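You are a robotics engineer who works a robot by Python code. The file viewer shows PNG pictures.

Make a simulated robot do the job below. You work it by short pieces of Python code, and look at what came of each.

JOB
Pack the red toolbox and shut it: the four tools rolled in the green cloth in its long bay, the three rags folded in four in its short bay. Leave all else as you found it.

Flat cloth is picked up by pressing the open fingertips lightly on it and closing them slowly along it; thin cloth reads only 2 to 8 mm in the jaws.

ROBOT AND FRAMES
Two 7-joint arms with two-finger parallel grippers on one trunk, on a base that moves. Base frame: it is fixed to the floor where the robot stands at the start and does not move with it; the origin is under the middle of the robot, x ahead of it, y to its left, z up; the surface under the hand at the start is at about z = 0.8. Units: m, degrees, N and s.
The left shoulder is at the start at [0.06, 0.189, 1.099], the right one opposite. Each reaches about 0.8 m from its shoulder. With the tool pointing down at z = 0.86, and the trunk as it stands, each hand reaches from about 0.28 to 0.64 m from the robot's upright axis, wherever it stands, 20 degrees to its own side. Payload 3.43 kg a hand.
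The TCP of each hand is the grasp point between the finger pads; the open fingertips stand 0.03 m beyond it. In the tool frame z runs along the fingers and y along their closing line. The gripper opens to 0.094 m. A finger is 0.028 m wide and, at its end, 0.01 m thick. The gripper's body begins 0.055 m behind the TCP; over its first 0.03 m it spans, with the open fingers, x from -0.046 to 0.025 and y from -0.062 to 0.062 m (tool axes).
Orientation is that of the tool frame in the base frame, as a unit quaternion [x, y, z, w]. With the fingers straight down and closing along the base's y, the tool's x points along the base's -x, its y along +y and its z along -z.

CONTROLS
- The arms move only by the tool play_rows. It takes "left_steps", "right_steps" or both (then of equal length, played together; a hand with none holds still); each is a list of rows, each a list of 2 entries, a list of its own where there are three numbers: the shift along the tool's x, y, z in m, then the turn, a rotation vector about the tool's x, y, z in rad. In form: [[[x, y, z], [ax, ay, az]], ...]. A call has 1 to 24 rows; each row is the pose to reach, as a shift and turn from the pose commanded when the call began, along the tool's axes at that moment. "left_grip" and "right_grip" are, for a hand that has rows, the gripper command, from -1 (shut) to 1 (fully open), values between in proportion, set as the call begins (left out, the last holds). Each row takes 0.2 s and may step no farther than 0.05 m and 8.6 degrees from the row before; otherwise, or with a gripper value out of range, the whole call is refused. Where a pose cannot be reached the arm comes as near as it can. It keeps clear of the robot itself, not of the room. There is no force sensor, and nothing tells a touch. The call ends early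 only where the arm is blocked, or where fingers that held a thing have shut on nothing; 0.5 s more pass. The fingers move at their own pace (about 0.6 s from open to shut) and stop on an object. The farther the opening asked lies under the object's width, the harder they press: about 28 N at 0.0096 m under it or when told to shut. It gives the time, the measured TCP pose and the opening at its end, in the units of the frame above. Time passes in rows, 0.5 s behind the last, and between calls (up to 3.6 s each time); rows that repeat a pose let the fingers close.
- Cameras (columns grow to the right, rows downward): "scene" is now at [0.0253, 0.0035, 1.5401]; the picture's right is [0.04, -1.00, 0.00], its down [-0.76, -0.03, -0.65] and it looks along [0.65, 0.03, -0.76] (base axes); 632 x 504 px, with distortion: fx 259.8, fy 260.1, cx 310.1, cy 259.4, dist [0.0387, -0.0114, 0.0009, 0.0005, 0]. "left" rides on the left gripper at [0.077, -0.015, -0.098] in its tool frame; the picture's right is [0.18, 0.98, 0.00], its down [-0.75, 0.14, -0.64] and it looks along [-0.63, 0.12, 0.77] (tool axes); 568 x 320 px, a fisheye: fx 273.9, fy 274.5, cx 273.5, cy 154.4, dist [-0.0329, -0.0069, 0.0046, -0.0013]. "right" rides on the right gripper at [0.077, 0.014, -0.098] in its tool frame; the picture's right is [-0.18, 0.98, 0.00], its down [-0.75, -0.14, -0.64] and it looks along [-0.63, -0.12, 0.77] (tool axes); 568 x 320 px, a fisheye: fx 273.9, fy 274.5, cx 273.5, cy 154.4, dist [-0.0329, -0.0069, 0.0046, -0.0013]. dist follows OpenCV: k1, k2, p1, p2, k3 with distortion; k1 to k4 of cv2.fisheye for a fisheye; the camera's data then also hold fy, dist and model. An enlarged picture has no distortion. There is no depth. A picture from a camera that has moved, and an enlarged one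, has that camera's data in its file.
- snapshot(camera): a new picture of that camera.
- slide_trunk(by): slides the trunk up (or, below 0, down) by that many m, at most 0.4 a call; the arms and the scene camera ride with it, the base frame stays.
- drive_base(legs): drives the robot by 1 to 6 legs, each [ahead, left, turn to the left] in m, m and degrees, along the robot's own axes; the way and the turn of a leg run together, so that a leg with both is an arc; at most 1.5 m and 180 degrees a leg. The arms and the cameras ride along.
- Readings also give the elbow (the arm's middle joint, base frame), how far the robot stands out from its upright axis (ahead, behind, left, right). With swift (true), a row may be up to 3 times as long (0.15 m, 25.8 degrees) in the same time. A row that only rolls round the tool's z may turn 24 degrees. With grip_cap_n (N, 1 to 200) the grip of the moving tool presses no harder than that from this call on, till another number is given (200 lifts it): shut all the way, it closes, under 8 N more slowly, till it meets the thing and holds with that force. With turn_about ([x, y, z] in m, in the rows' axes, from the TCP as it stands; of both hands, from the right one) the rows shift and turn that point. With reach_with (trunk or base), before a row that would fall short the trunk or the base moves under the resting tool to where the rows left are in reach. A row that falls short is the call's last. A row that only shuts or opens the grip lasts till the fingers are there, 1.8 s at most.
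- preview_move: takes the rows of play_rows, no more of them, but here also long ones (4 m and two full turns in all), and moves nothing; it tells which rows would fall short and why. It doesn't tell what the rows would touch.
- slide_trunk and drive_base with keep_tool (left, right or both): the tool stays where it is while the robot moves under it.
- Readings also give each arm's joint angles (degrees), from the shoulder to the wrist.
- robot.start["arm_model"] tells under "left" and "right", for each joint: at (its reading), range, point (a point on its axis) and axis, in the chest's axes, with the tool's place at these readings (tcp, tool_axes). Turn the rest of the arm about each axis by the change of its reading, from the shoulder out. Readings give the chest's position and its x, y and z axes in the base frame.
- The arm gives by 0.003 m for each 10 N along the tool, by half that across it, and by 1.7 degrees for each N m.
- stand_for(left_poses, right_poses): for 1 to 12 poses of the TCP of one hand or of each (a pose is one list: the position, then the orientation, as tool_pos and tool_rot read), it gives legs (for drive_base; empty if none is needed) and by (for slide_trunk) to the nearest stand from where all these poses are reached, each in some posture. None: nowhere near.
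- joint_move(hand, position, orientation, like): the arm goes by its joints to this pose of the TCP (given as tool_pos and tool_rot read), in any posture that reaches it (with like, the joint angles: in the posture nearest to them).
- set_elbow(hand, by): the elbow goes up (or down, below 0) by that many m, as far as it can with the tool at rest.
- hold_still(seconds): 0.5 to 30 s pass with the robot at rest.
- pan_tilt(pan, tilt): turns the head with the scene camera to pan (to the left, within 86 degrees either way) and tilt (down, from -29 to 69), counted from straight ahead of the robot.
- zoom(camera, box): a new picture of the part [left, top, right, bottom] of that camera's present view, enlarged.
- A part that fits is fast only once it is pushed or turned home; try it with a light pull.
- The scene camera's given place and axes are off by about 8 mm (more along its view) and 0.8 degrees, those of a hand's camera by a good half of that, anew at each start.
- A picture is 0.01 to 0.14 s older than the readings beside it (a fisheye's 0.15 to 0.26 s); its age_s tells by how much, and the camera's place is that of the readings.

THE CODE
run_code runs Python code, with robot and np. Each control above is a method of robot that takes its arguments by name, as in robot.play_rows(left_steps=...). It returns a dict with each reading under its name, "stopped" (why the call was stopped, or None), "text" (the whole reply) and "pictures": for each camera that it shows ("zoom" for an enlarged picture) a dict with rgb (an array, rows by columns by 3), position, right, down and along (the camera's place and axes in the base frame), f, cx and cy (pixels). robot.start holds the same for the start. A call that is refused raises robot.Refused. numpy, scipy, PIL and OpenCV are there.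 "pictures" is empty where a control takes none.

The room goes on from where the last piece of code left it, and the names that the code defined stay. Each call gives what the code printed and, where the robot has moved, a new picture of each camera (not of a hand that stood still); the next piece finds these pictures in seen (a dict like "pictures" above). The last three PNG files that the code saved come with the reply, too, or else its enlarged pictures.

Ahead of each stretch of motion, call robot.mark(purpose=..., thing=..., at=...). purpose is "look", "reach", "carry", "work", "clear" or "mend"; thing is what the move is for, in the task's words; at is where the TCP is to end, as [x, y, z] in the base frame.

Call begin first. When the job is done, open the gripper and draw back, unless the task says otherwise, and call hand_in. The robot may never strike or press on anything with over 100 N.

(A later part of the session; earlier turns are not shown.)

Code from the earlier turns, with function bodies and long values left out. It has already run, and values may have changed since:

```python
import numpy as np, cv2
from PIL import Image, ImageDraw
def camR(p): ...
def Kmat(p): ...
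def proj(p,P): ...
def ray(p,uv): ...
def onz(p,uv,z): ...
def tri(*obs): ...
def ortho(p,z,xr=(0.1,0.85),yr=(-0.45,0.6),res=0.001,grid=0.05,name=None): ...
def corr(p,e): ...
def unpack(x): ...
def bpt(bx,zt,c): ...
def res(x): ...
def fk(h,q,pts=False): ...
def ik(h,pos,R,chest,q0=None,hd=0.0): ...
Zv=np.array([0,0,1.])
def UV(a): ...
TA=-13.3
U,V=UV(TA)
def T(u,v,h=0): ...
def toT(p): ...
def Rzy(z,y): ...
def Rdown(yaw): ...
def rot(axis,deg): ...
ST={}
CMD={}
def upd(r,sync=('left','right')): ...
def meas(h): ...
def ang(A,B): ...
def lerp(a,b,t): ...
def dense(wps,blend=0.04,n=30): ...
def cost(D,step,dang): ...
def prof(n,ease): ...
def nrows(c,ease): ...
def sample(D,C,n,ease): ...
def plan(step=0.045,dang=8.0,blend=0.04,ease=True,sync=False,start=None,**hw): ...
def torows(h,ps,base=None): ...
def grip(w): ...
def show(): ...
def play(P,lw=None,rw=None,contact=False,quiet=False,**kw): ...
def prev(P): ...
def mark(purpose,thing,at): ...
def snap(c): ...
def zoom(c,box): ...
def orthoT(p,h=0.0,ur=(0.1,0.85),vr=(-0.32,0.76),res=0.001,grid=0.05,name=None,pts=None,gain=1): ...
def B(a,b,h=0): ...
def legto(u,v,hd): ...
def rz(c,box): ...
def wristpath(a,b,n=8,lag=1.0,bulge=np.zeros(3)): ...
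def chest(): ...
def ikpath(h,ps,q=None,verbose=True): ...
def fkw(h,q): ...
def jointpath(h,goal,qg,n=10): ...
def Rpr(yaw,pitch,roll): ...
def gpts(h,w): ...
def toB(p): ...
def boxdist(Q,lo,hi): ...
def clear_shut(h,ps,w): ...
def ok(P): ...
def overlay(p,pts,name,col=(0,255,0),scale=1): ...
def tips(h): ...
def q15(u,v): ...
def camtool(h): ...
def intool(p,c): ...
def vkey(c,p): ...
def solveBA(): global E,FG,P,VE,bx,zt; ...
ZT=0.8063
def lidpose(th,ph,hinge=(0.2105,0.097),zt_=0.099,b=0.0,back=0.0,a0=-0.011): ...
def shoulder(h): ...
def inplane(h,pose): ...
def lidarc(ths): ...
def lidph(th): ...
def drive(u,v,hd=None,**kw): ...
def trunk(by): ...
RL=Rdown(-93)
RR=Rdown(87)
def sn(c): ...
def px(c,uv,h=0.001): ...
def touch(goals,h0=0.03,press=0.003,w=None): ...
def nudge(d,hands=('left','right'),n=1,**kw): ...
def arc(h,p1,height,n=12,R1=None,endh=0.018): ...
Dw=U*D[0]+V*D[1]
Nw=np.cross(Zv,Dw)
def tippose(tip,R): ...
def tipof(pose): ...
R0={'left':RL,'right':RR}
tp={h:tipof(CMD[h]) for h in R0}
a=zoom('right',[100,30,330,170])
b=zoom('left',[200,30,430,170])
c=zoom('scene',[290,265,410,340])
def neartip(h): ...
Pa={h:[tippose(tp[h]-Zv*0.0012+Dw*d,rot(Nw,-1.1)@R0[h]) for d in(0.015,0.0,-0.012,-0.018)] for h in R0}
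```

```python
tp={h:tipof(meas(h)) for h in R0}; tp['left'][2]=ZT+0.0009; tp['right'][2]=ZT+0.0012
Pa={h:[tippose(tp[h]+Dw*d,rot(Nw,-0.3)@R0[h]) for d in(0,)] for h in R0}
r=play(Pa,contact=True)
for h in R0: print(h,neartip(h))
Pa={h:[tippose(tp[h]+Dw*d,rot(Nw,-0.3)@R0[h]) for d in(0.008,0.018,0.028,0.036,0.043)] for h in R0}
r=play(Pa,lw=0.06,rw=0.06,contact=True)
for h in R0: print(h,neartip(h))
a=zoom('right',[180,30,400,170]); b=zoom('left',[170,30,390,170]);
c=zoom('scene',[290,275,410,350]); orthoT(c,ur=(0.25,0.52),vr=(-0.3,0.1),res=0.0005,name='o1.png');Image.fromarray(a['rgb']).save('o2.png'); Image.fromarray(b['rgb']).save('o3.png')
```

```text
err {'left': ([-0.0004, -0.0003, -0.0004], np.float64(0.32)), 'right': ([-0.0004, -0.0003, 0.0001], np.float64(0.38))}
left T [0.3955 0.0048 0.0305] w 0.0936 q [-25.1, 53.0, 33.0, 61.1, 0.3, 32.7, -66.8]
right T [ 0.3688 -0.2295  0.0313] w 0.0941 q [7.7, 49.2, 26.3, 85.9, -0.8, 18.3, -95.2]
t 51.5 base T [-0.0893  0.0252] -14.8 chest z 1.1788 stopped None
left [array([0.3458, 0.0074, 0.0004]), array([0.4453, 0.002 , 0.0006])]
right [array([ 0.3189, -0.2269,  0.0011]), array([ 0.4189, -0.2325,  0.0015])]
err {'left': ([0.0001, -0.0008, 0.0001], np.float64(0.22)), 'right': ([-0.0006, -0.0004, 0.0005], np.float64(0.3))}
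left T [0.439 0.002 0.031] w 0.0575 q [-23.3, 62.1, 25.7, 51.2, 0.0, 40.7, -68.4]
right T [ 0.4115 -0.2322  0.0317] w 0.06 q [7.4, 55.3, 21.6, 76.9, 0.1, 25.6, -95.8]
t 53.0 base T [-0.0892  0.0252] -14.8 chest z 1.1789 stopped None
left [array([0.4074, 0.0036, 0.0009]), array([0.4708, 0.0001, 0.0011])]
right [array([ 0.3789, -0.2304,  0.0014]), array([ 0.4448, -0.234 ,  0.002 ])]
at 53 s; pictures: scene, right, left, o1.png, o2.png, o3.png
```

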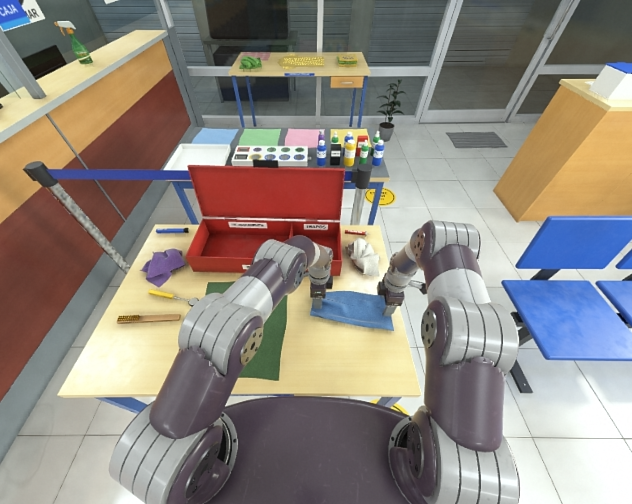

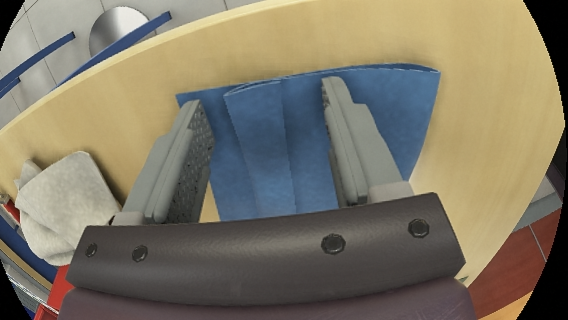

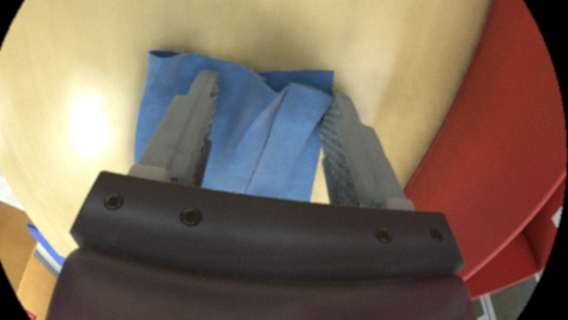

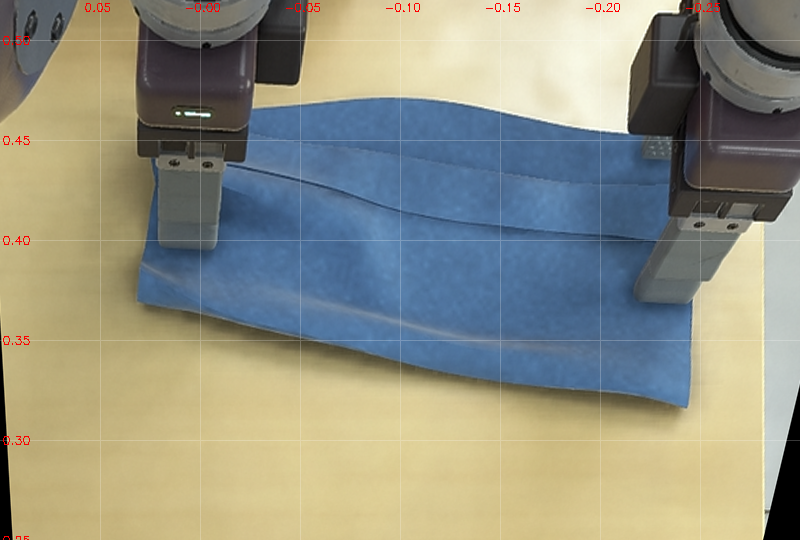

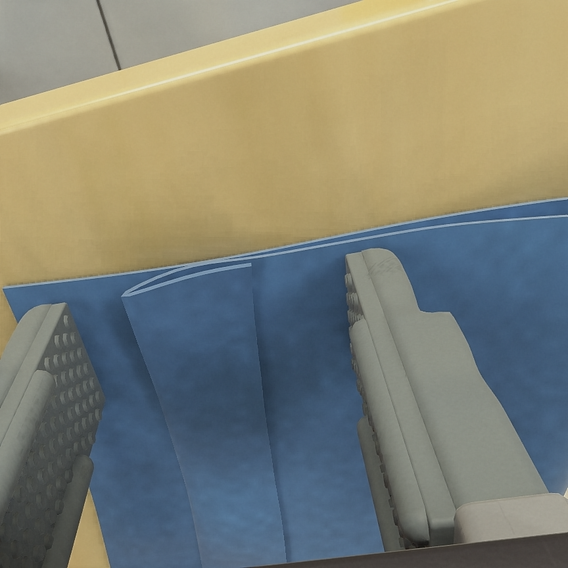

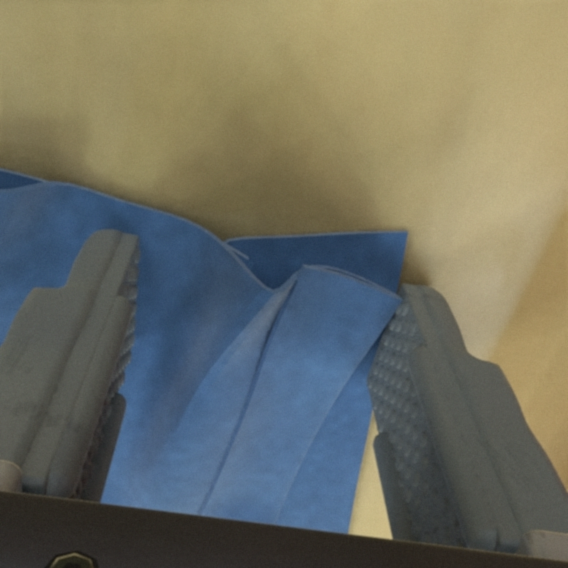

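```python
RL2=Rdown(-90-11); RR2=Rdown(90-7)
gl=T(0.374,0.008,0.05); gr=T(0.329,-0.224,0.05)
Pa=plan(left=[(CMD['left'][0]+Zv*0.028,RL),(gl+Zv*0.008,RL2),(gl,RL2)],right=[(CMD['right'][0]+Zv*0.028,RR),(gr+Zv*0.008,RR2),(gr,RR2)],step=0.025,blend=0.012)
mark('mend','blue rag hem',gl); r=play(Pa)
a=zoom('right',[140,10,400,190]); b=zoom('left',[140,10,400,190]);
c=zoom('scene',[290,275,410,350]); orthoT(c,ur=(0.25,0.52),vr=(-0.3,0.1),res=0.0005,name='o1.png');Image.fromarray(a['rgb']).save('o2.png'); Image.fromarray(b['rgb']).save('o3.png')
```

```text
err {'left': ([-0.0005, -0.0001, -0.0003], np.float64(0.17)), 'right': ([-0.0001, -0.0001, 0.0008], np.float64(0.13))}
left T [0.3735 0.0077 0.0497] w 0.0605 q [-26.2, 45.9, 35.9, 67.7, 0.0, 30.2, -73.4]
right T [ 0.3289 -0.2242  0.0508] w 0.06 q [8.1, 40.8, 30.4, 95.2, 0.3, 13.5, -92.8]
t 55.3 base T [-0.0893  0.0251] -14.8 chest z 1.1789 stopped None
at 55 s; pictures: scene, right, left, o1.png, o2.png, o3.png
```

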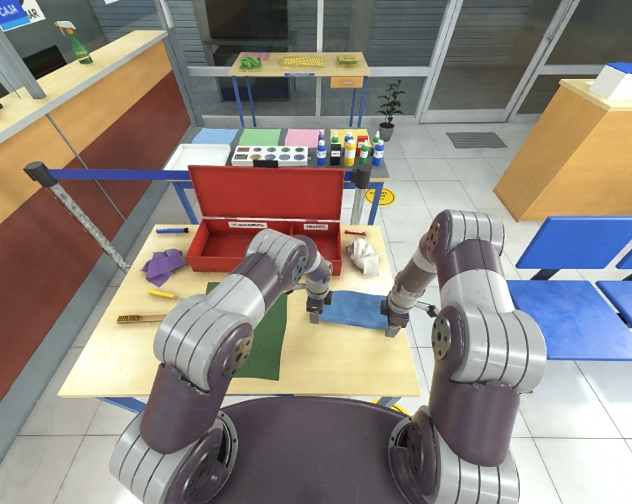

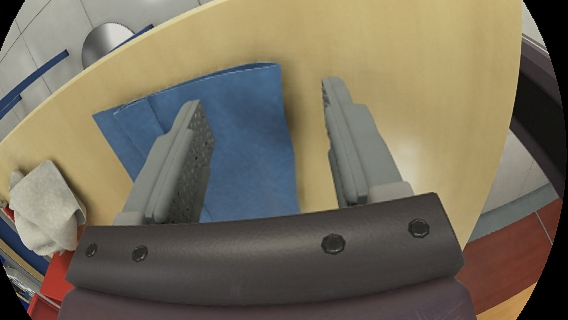

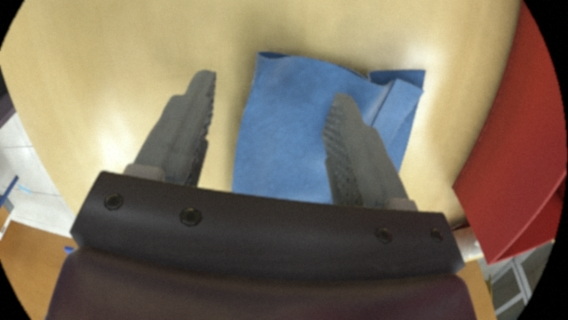

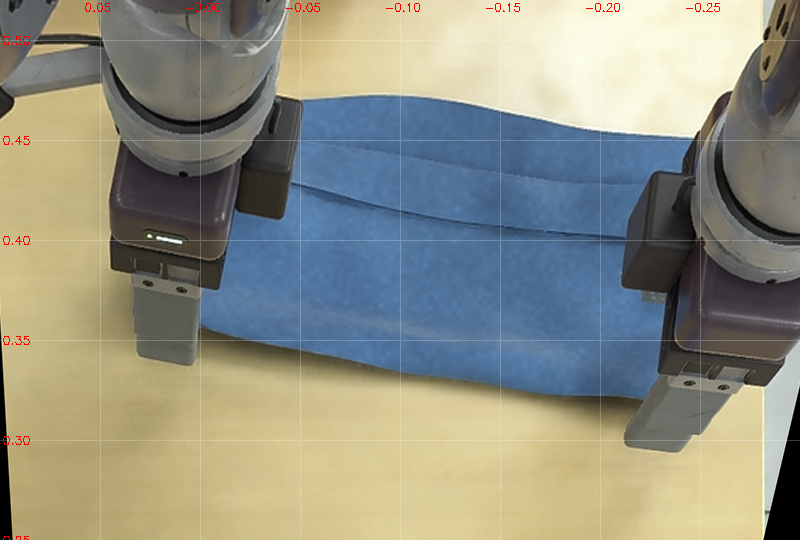

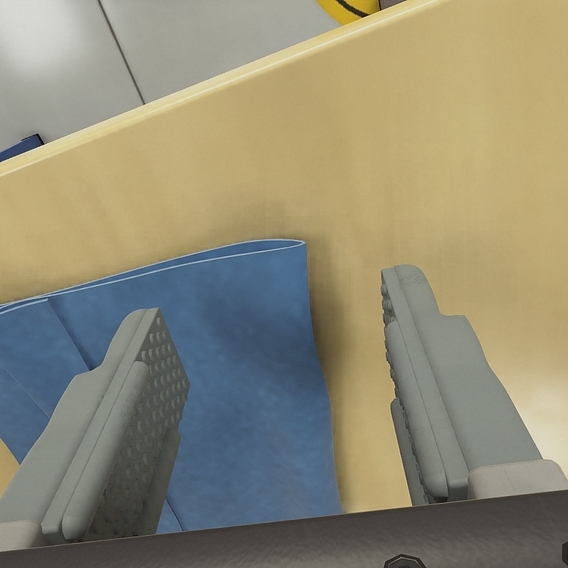

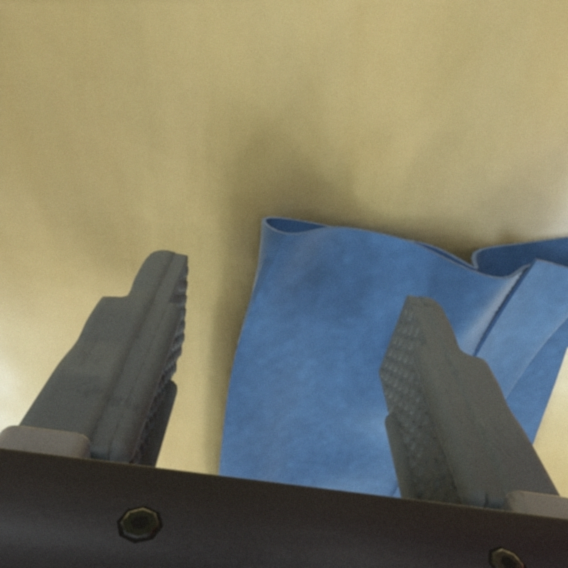

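```python
print(px(a,[(306,243),(312,330),(330,430)],0.007),px(b,[(263,220),(252,300),(235,370)],0.007))
cl=px(b,(250,305),0.007); cr=px(a,(312,330),0.007)
DL=UV(TA-11)[0]; DR=UV(TA-7)[0]
def ttip(u,v,h): return T(u,v,h)
tl=T(cl[0],cl[1],0)+DL*0.012; tr=T(cr[0],cr[1],0)+DR*0.012; print(toT(tl),toT(tr))
```

```text
[[ 0.3148 -0.2408  0.007 ]
 [ 0.3211 -0.2127  0.007 ]
 [ 0.3268 -0.1682  0.007 ]] [[ 0.3647  0.0327  0.007 ]
 [ 0.36    0.0073  0.007 ]
 [ 0.3523 -0.0202  0.007 ]]
[0.371  0.0033 0.    ] [ 0.333  -0.2142  0.    ]
at 55 s; pictures: none, as the robot has not moved
```

```python
RL2=rot(np.cross(Zv,DL),-3)@Rdown(-90-11); RR2=rot(np.cross(Zv,DR),-3)@Rdown(90-7)
tl=T(0.361,0.011,0)+DL*0.011; tr=T(0.319,-0.221,0)+DR*0.011
Pa=plan(left=[tippose(tl-Zv*0.003,RL2)],right=[tippose(tr-Zv*0.003,RR2)],step=0.008)
r=play(Pa,lw=0.034,rw=0.034,contact=True)
r=nudge(Zv*0.0002,lw=0,rw=0,grip_cap_n=7.5)
a=zoom('right',[160,10,380,190]); b=zoom('left',[160,10,380,190]);
```

```text
err {'left': ([0.0006, -0.0007, 0.0022], np.float64(0.35)), 'right': ([0.0003, 0.0002, 0.0019], np.float64(0.18))}
left T [0.371  0.0087 0.0292] w 0.0336 q [-26.5, 47.0, 38.2, 67.9, -2.0, 23.7, -71.2]
right T [ 0.3286 -0.2219  0.0289] w 0.0338 q [7.6, 43.2, 32.4, 94.4, -0.6, 6.7, -91.6]
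t 57.0 base T [-0.0893  0.0251] -14.8 chest z 1.179 stopped None
err {'left': ([0.0007, -0.0014, 0.0026], np.float64(0.58)), 'right': ([-0.0001, 0.0004, 0.0023], np.float64(0.31))}
left T [0.3712 0.008  0.0298] w 0.0108 q [-26.6, 46.9, 38.2, 68.0, -2.1, 23.5, -71.1]
right T [ 0.3281 -0.2218  0.0295] w 0.0106 q [7.7, 43.2, 32.0, 95.0, -0.4, 6.3, -91.7]
t 59.1 base T [-0.0893  0.0251] -14.8 chest z 1.179 stopped None
at 59 s; pictures: scene, right, left, 172_zoom.png, 173_zoom.png
```

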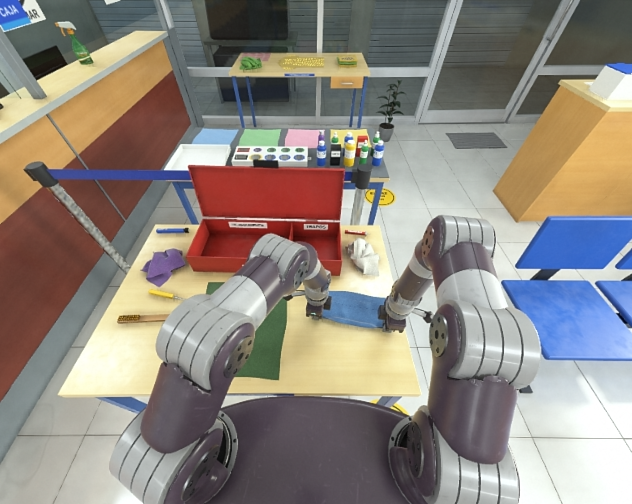

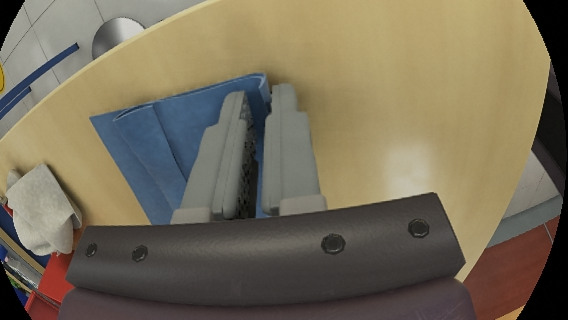

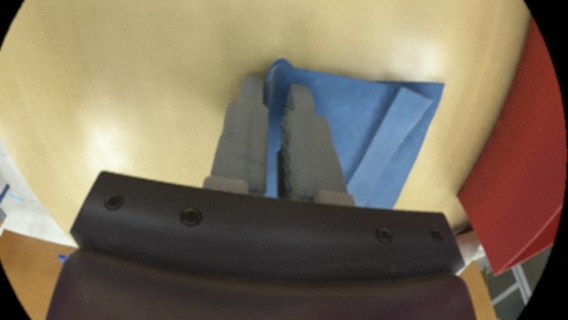

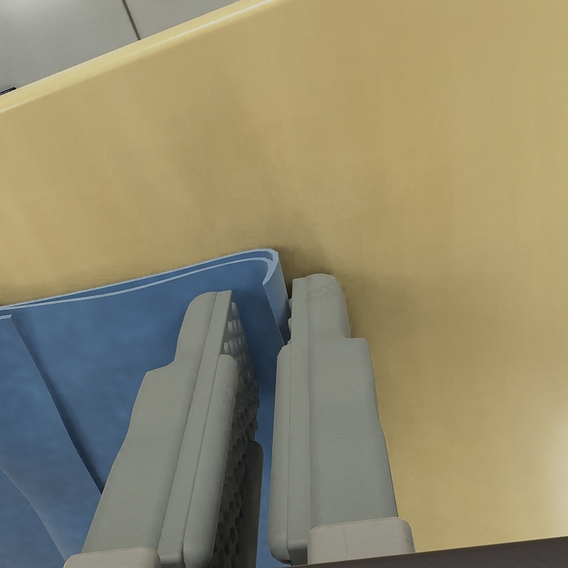

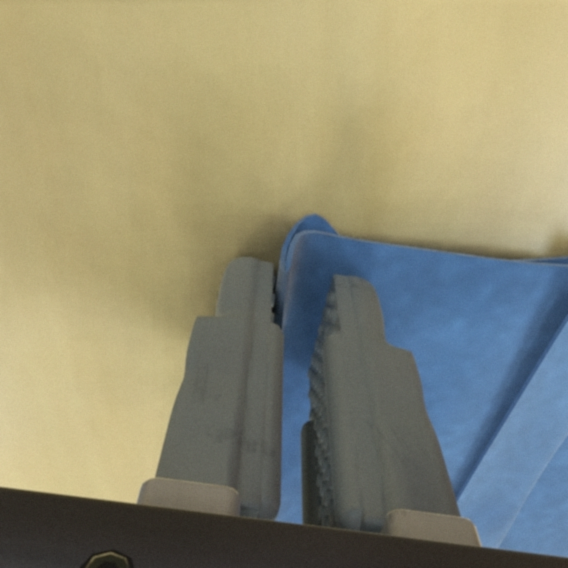

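```python
r=nudge(Zv*0.001,lw=0,rw=0,grip_cap_n=20)
RL=Rdown(-90); RR=Rdown(90)
el=T(0.27,0.012,0.19); er=T(0.27,-0.223,0.19)
Pa=plan(left=[(CMD['left'][0]+Zv*0.08+U*0.0,RL),(el,RL)],right=[(CMD['right'][0]+Zv*0.08+U*0.02,RR),(er,RR)],step=0.03,sync=True)
print(ok(Pa))
if min(ST['left_width'],ST['right_width'])>0.0015: r=play(Pa)
a=zoom('right',[140,0,400,190]); b=zoom('left',[140,0,400,190]); c=zoom('scene',[290,285,420,385])
```

```text
err {'left': ([0.0005, -0.0007, 0.0026], np.float64(0.23)), 'right': ([0.0003, 0.0007, 0.0014], np.float64(0.14))}
left T [0.3709 0.0086 0.0308] w 0.0055 q [-26.5, 46.8, 38.1, 68.1, -2.0, 23.9, -71.2]
right T [ 0.3284 -0.2214  0.0296] w 0.0025 q [7.6, 43.3, 31.9, 94.9, -0.5, 6.9, -91.4]
t 60.2 base T [-0.0893  0.0251] -14.8 chest z 1.1789 stopped None
True
err {'left': ([0.0003, 0.0005, 0.0], np.float64(0.32)), 'right': ([-0.0007, 0.0011, -0.0002], np.float64(0.24))}
left T [0.2702 0.0126 0.19  ] w 0.0028 q [-33.0, 11.2, 39.3, 96.2, 0.6, 33.1, -56.3]
right T [ 0.2691 -0.222   0.1898] w 0.0025 q [9.3, 12.9, 26.4, 116.6, -0.6, 24.1, -100.3]
t 62.3 base T [-0.0893  0.0251] -14.8 chest z 1.1789 stopped None
at 64 s; pictures: scene, right, left, 178_zoom.png, 179_zoom.png, 180_zoom.png
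```

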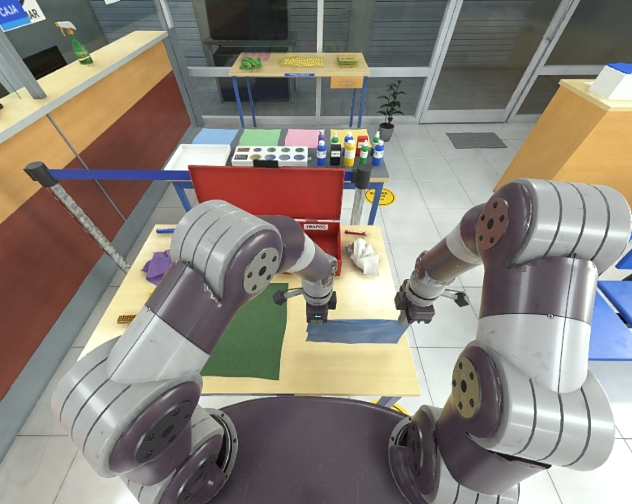

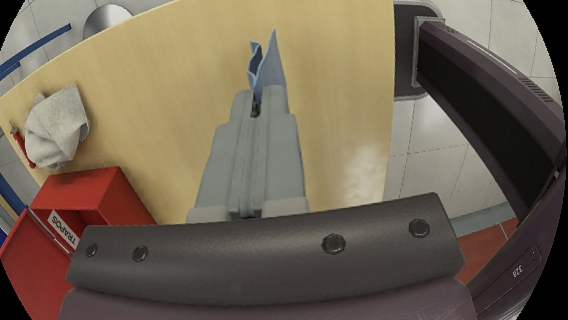

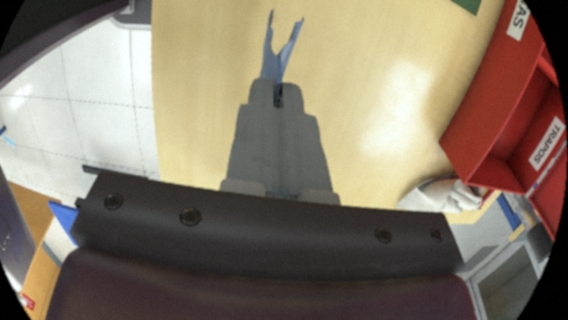

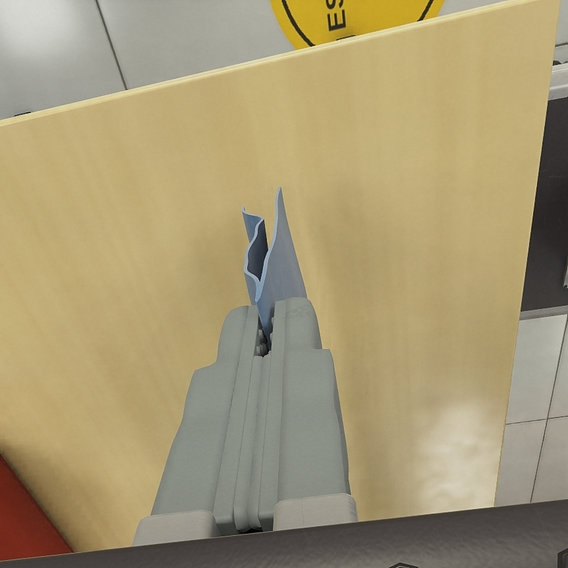

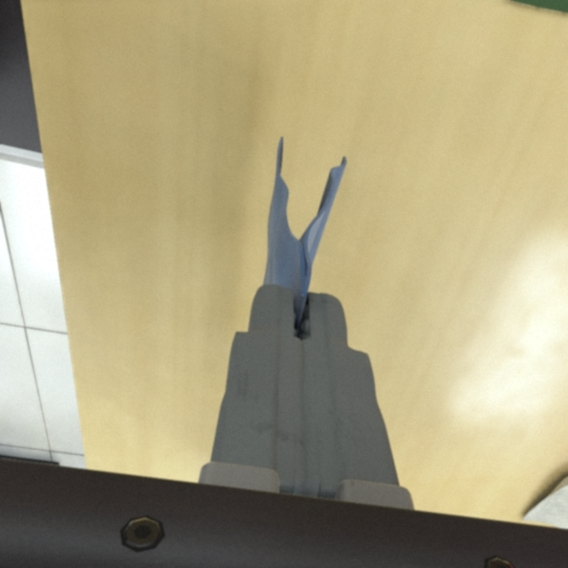

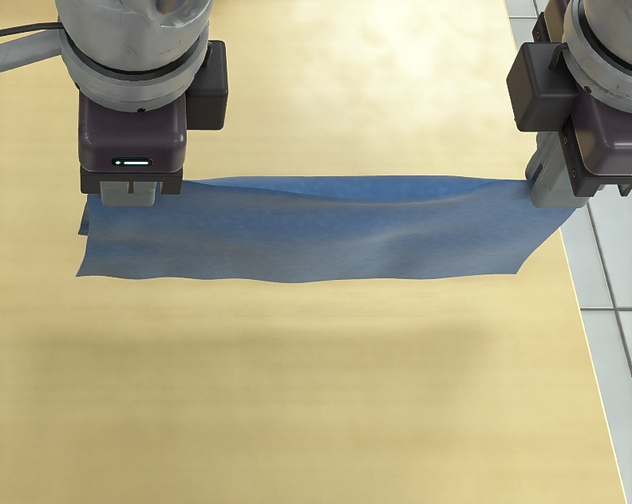

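```python
def lay(ends,step=0.022):
    return plan(step=step,blend=0.03,sync=True,**ends)
Pa=lay({h:[(T(0.40,v,0.045),R),(T(0.43,v,0.037),R)] for h,v,R in(('left',0.012,RL),('right',-0.223,RR))})
print(ok(Pa)); mark('work','blue rag first fold',T(0.43,0.012,0.037)); r=play(Pa)
a=zoom('right',[200,0,480,190]); b=zoom('left',[80,0,360,190]); 
c=zoom('scene',[290,275,410,350]); orthoT(c,ur=(0.25,0.52),vr=(-0.3,0.1),res=0.0005,name='o1.png');Image.fromarray(a['rgb']).save('o2.png'); Image.fromarray(b['rgb']).save('o3.png')
```

```text
True
err {'left': ([0.001, 0.0001, 0.0018], np.float64(0.32)), 'right': ([0.0011, -0.0002, 0.0004], np.float64(0.28))}
left T [0.4309 0.0124 0.0388] w 0.003 q [-22.7, 58.4, 27.5, 54.9, -0.4, 39.1, -65.3]
right T [ 0.4311 -0.2229  0.0374] w 0.0025 q [5.8, 57.6, 19.7, 72.3, -0.1, 30.2, -97.3]
t 67.0 base T [-0.0893  0.0251] -14.8 chest z 1.1788 stopped None
at 67 s; pictures: scene, right, left, o1.png, o2.png, o3.png
```

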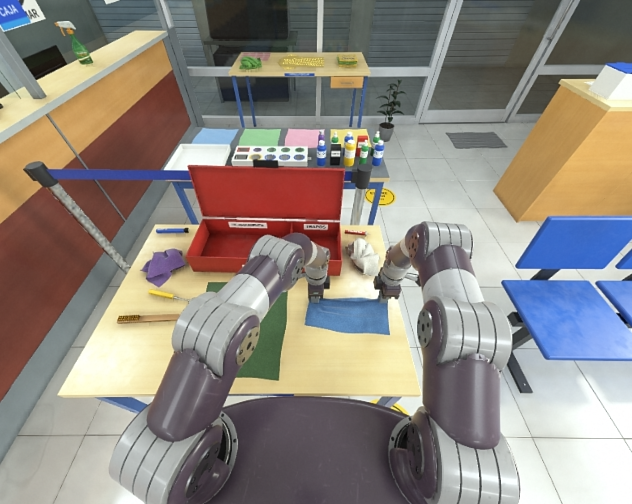

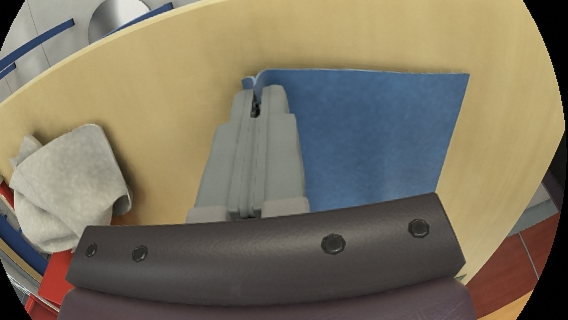

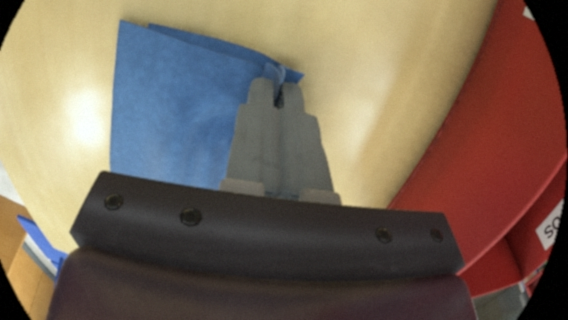

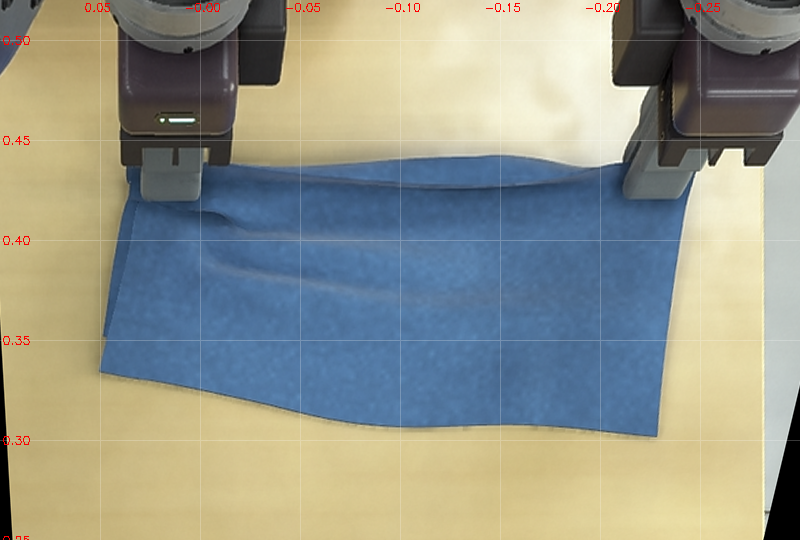

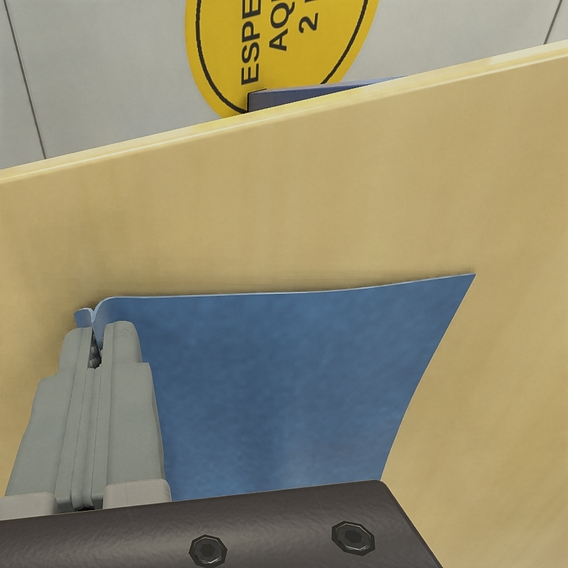

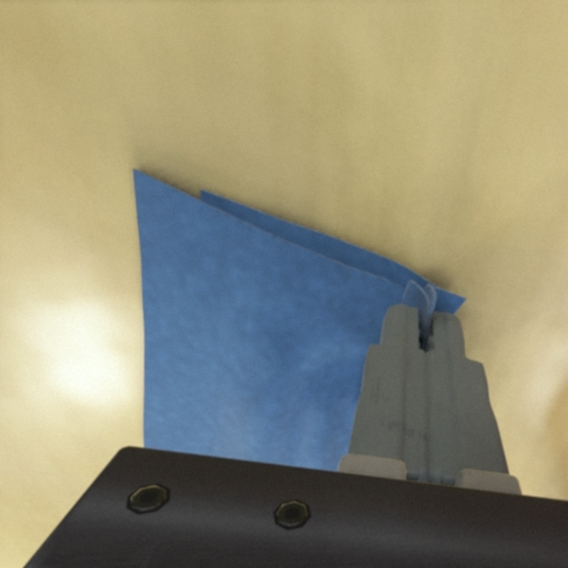

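```python
Pa=plan(left=[(T(0.44,0.012,0.185),RL)],right=[(T(0.44,-0.223,0.185),RR)],step=0.04); print(ok(Pa))
mark('mend','blue rag first fold',T(0.44,0.012,0.185)); r=play(Pa)
a=zoom('right',[190,0,330,130]); b=zoom('left',[210,0,350,130]); c=zoom('scene',[290,255,420,345])
```

```text
True
err {'left': ([0.0006, -0.0002, -0.0017], np.float64(0.43)), 'right': ([0.0002, -0.0002, 0.0004], np.float64(0.37))}
left T [0.4407 0.012  0.1833] w 0.0028 q [-22.2, 42.1, 23.2, 61.7, -0.1, 53.0, -66.5]
right T [ 0.4402 -0.2231  0.1854] w 0.0025 q [5.7, 40.5, 14.7, 78.8, 0.0, 45.7, -96.8]
t 68.8 base T [-0.0893  0.0251] -14.8 chest z 1.1789 stopped None
at 70 s; pictures: scene, right, left, 190_zoom.png, 191_zoom.png, 192_zoom.png
```

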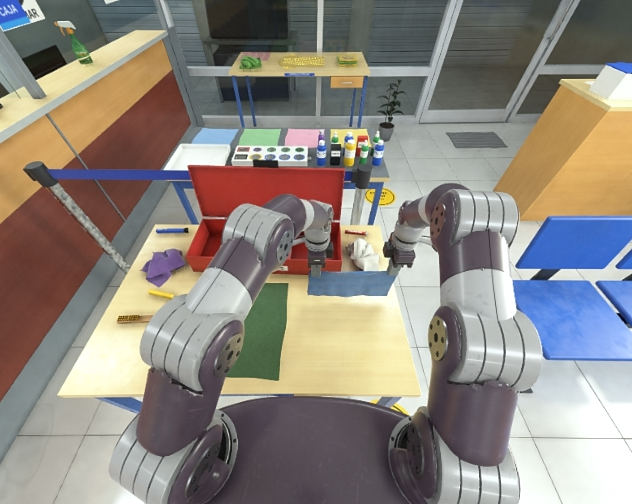

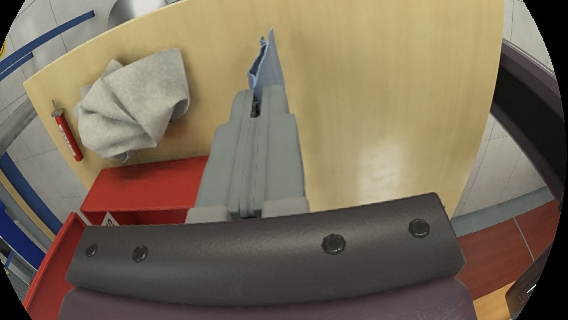

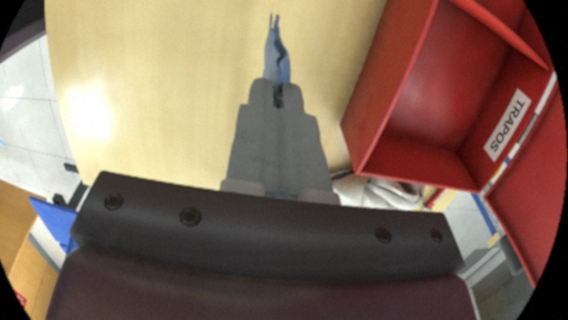

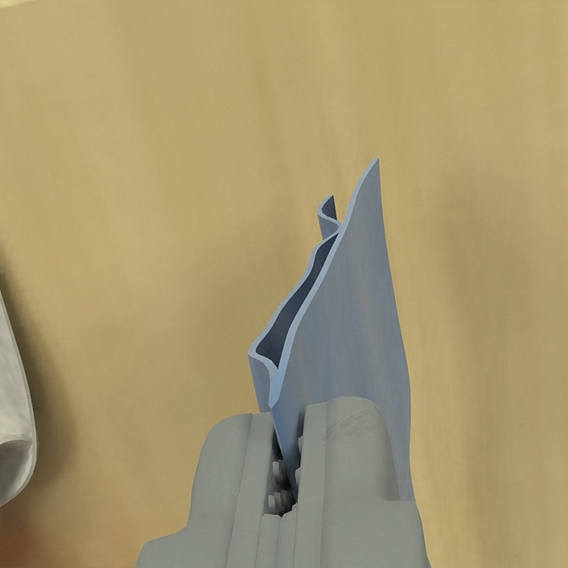

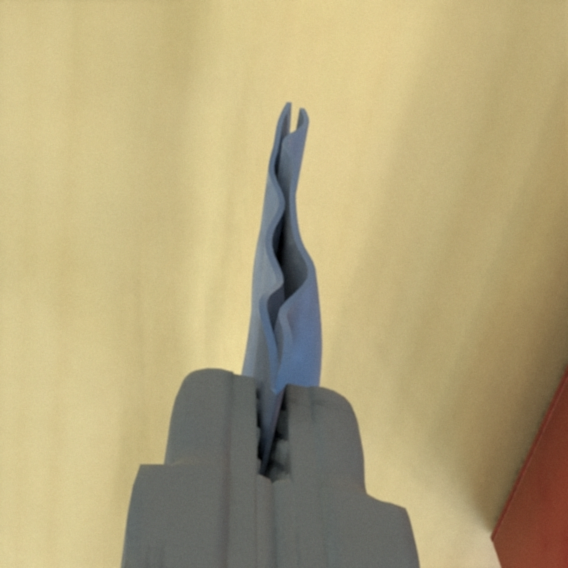

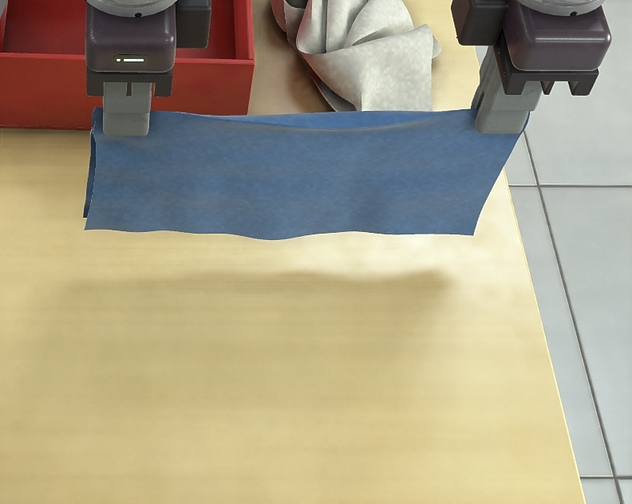

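```python
Pa=plan(step=0.025,blend=0.02,sync=True,**{h:[(T(0.395,v,0.163),R),(T(0.345,v,0.125),R),(T(0.295,v,0.055),R),(T(0.275,v,0.037),R)] for h,v,R in(('left',0.012,RL),('right',-0.223,RR))})
print(ok(Pa)); mark('work','blue rag first fold',T(0.275,0.012,0.037)); r=play(Pa)
a=zoom('right',[40,10,320,200]); b=zoom('left',[220,10,500,200]); 
c=zoom('scene',[290,290,420,380]); orthoT(c,ur=(0.2,0.47),vr=(-0.3,0.1),res=0.0005,name='o1.png');Image.fromarray(a['rgb']).save('o2.png'); Image.fromarray(b['rgb']).save('o3.png')
```

```text
True
err {'left': ([-0.0014, -0.0011, 0.0014], np.float64(0.47)), 'right': ([-0.0005, -0.0005, 0.0005], np.float64(0.28))}
left T [0.2739 0.0106 0.0384] w 0.0028 q [-32.8, 34.4, 46.3, 84.1, 1.6, 15.0, -57.0]
right T [ 0.2746 -0.2236  0.0375] w 0.0025 q [9.5, 36.5, 37.6, 101.7, -0.5, 4.3, -100.7]
t 73.7 base T [-0.0893  0.0251] -14.8 chest z 1.1792 stopped None
at 74 s; pictures: scene, right, left, o1.png, o2.png, o3.png
```

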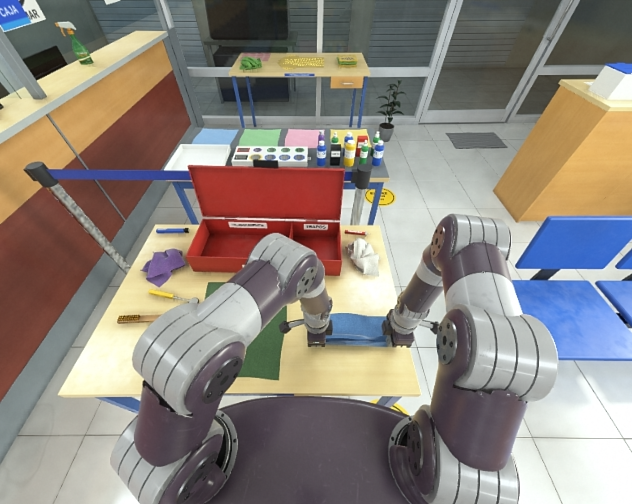

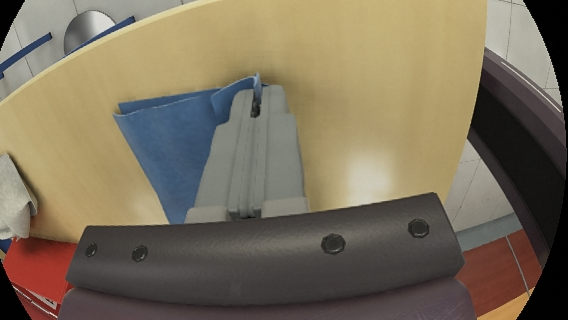

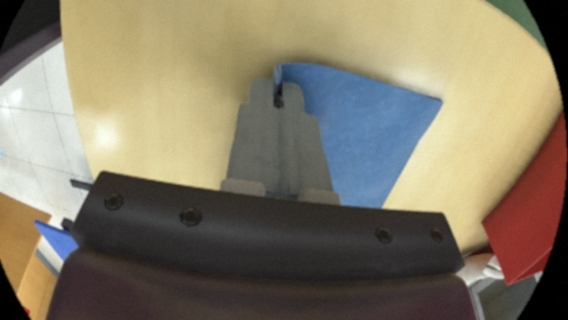

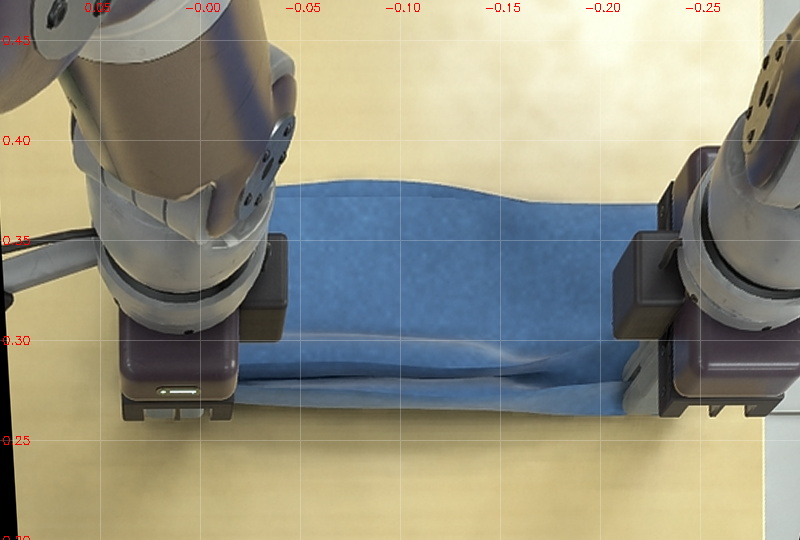

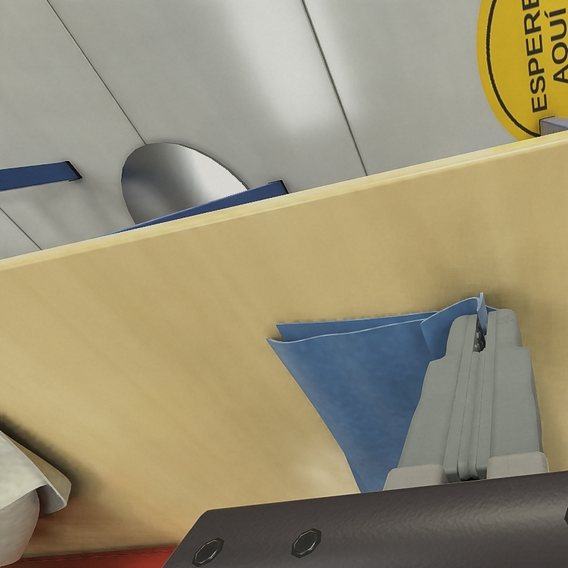

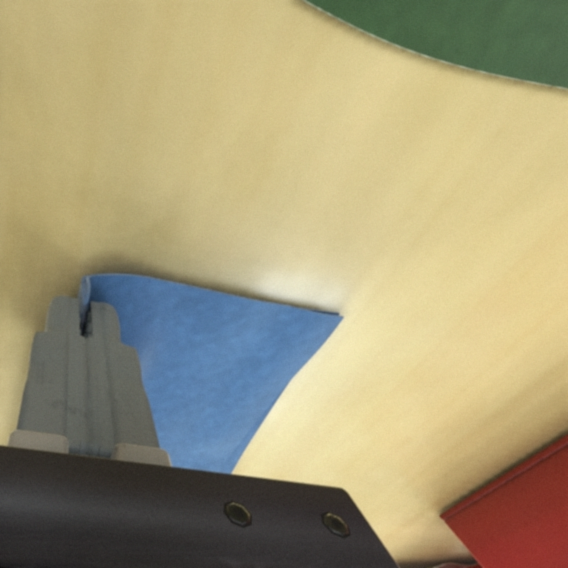

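```python
mark('clear','blue rag',T(0.24,0.03,0.1))
Pa=plan(step=0.018,blend=0.015,**{h:[(CMD[h][0]-U*0.006,CMD[h][1]),(CMD[h][0]-U*0.03+Zv*0.0,CMD[h][1]),(CMD[h][0]-U*0.04+Zv*0.06+V*s*0.02,CMD[h][1])] for h,s in(('left',1),('right',-1))})
r=play(Pa,lw=0.02,rw=0.02)
c=zoom('scene',[295,295,415,375]); orthoT(c,ur=(0.2,0.47),vr=(-0.3,0.1),res=0.0005,name='o1.png');
a=zoom('right',[90,10,300,200]); b=zoom('left',[260,10,470,200]);Image.fromarray(a['rgb']).save('o2.png'); Image.fromarray(b['rgb']).save('o3.png')
```

```text
err {'left': ([-0.0003, 0.0004, -0.0012], np.float64(0.0)), 'right': ([-0.0003, 0.0001, -0.0003], np.float64(0.11))}
left T [0.2335 0.031  0.0972] w 0.0198 q [-33.9, 18.0, 47.9, 98.9, 1.7, 14.9, -56.0]
right T [ 0.2343 -0.2436  0.0972] w 0.0196 q [15.2, 21.9, 37.9, 114.2, 0.0, 6.2, -106.9]
t 75.4 base T [-0.0893  0.0251] -14.8 chest z 1.1769 stopped None
at 75 s; pictures: scene, right, left, o1.png, o2.png, o3.png
```

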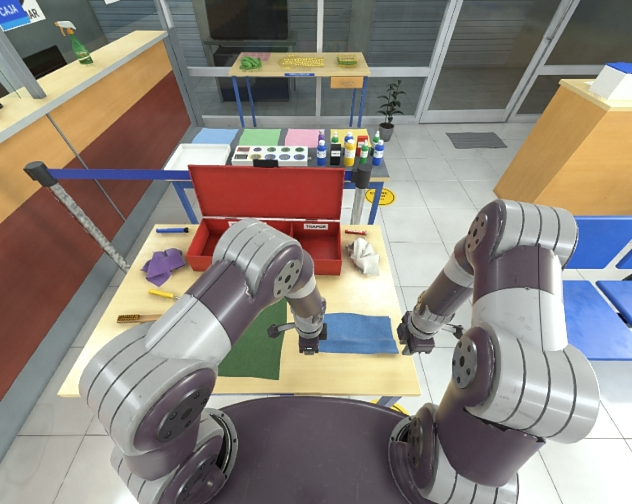

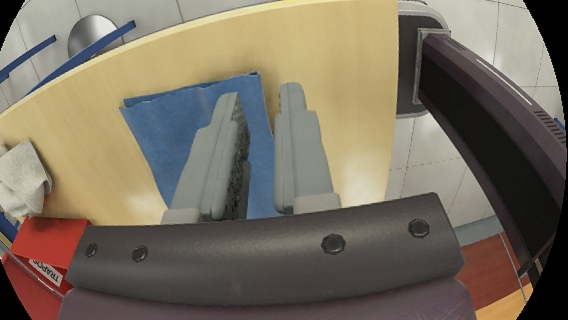

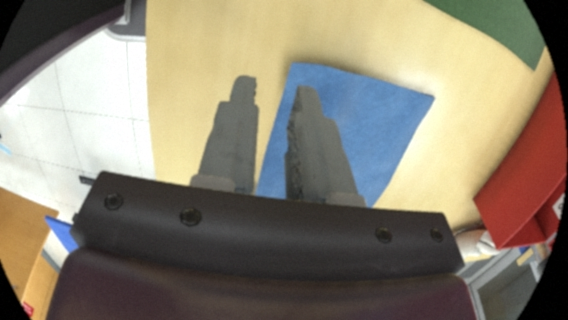

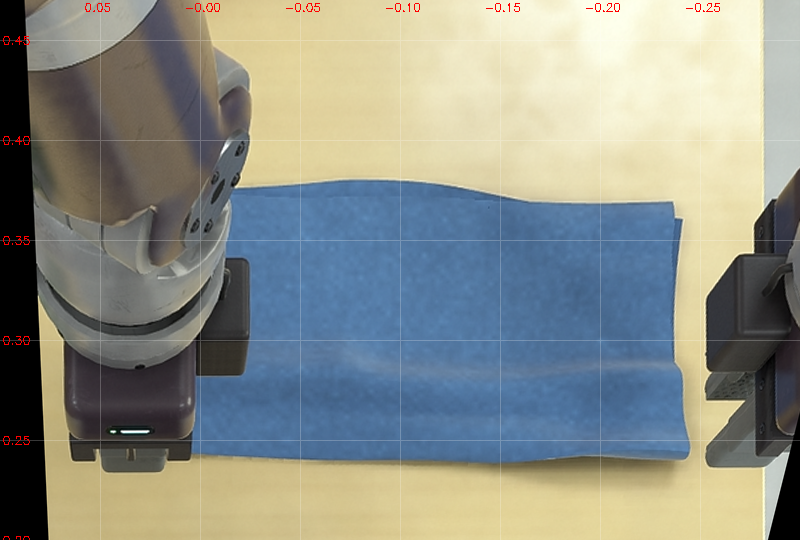

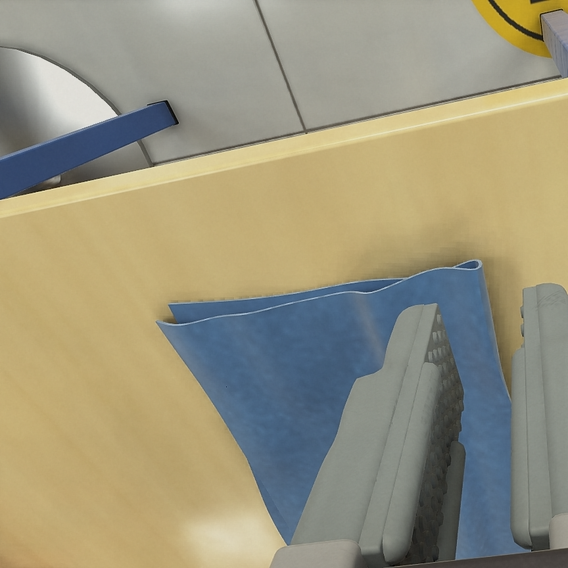

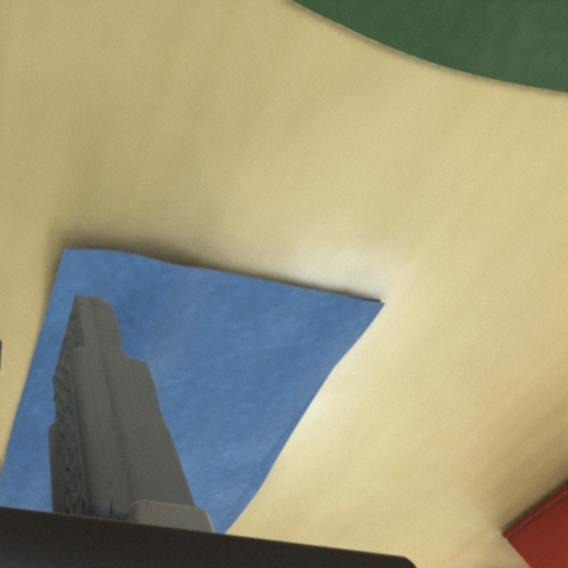

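```python
cl=px(b,[(64,249),(384,302)],0.003); cr=px(a,[(481,262),(157,321),(170,304)],0.003); print(cl,cr)
mid=(cl.mean(0)+np.array([cr[0],(cr[1]+cr[2])/2]).mean(0))/2; print(mid)
vm=mid[1]; um=0.308
ax=(cl.mean(0)-np.array([cr[0],(cr[1]+cr[2])/2]).mean(0)); yaw=-np.degrees(np.arctan2(ax[0],ax[1])); print(yaw)
RP=Rdown(yaw)
Pa=plan(right=[(T(um,vm,0.065),RP),(T(um,vm,0.045),RP)],left=[(T(0.28,0.24,0.22),Rdown(-60))],blend=0.015)
print(ok(Pa)); mark('reach','blue rag middle',T(um,vm,0.028)); r=play(Pa,rw=0.04)
c=zoom('scene',[295,295,415,375]); orthoT(c,ur=(0.2,0.47),vr=(-0.3,0.1),res=0.0005,name='o1.png');
```

```text
[[0.2463 0.033  0.003 ]
 [0.3793 0.0368 0.003 ]] [[ 0.2405 -0.2387  0.003 ]
 [ 0.3692 -0.2379  0.003 ]
 [ 0.36   -0.2436  0.003 ]]
[ 0.3077 -0.1024  0.003 ]
-2.1441642960159872
True
err {'right': ([0.0006, 0.0, 0.0006], np.float64(0.18)), 'left': ([0.0012, -0.0006, 0.0002], np.float64(0.37))}
left T [0.2813 0.2396 0.2202] w 0.0198 q [6.3, 0.5, 37.3, 109.0, 0.1, 33.3, -65.1]
right T [ 0.3086 -0.1022  0.0456] w 0.0396 q [-11.6, 38.7, 33.2, 97.7, 0.8, 10.4, 11.5]
t 79.2 base T [-0.0893  0.0251] -14.8 chest z 1.177 stopped None
at 79 s; pictures: scene, right, left, o1.png
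```

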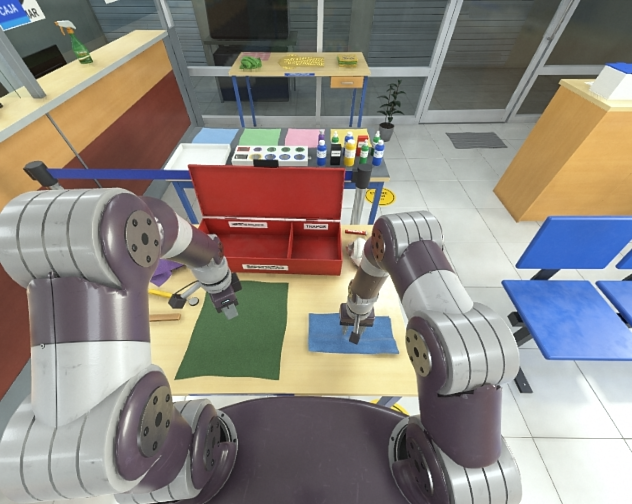

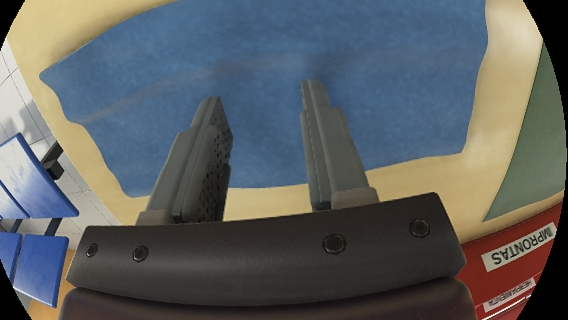

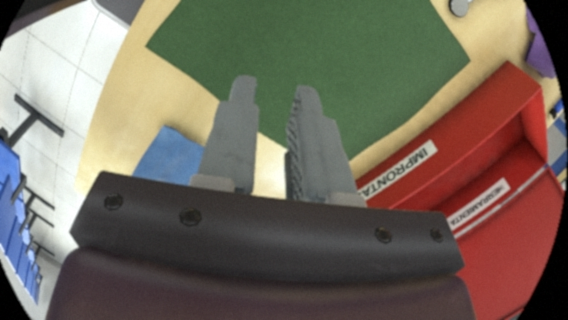

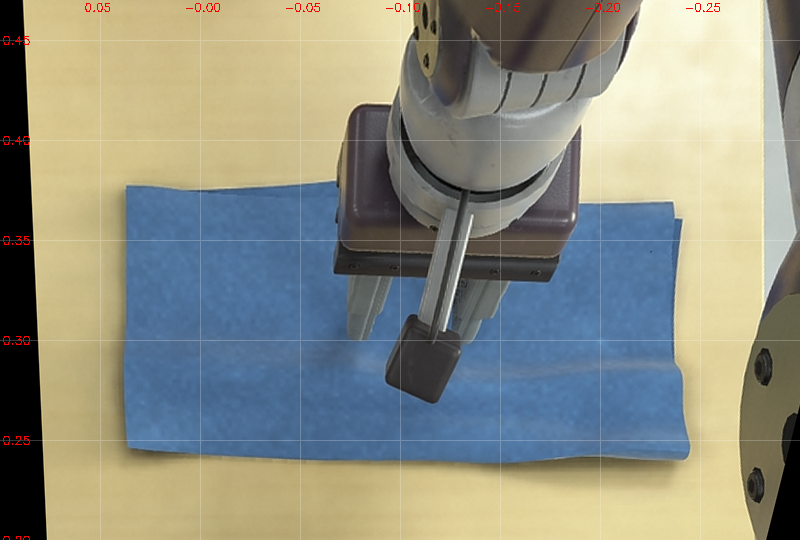

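```python
r=touch({'right':(0.309,-0.102,RP)},press=0.0025)
mark('work','blue rag second fold',T(0.309,-0.102,0.19))
r=nudge(Zv*0.0,hands=('right',),rw=0,grip_cap_n=7.5)
a=zoom('right',[160,0,380,190])
```

```text
err {'right': ([-0.0003, -0.0003, 0.0018], np.float64(0.36))}
left T [0.2805 0.2401 0.2203] w 0.0198 q [6.3, 0.6, 37.3, 109.0, 0.1, 33.2, -65.1]
right T [ 0.3087 -0.1023  0.0293] w 0.0396 q [-11.6, 41.4, 33.9, 95.8, 0.3, 8.4, 12.0]
t 80.0 base T [-0.0893  0.0251] -14.8 chest z 1.1771 stopped None
err {'right': ([0.0005, 0.0, 0.0019], np.float64(0.37))}
left T [0.281  0.2403 0.2202] w 0.0198 q [6.3, 0.7, 37.3, 108.9, 0.1, 33.3, -65.1]
right T [ 0.3094 -0.1018  0.0294] w 0.0025 q [-11.7, 41.4, 33.9, 95.7, -0.6, 8.5, 13.0]
t 83.0 base T [-0.0893  0.0252] -14.8 chest z 1.1769 stopped None
at 83 s; pictures: scene, right, 211_zoom.png
```

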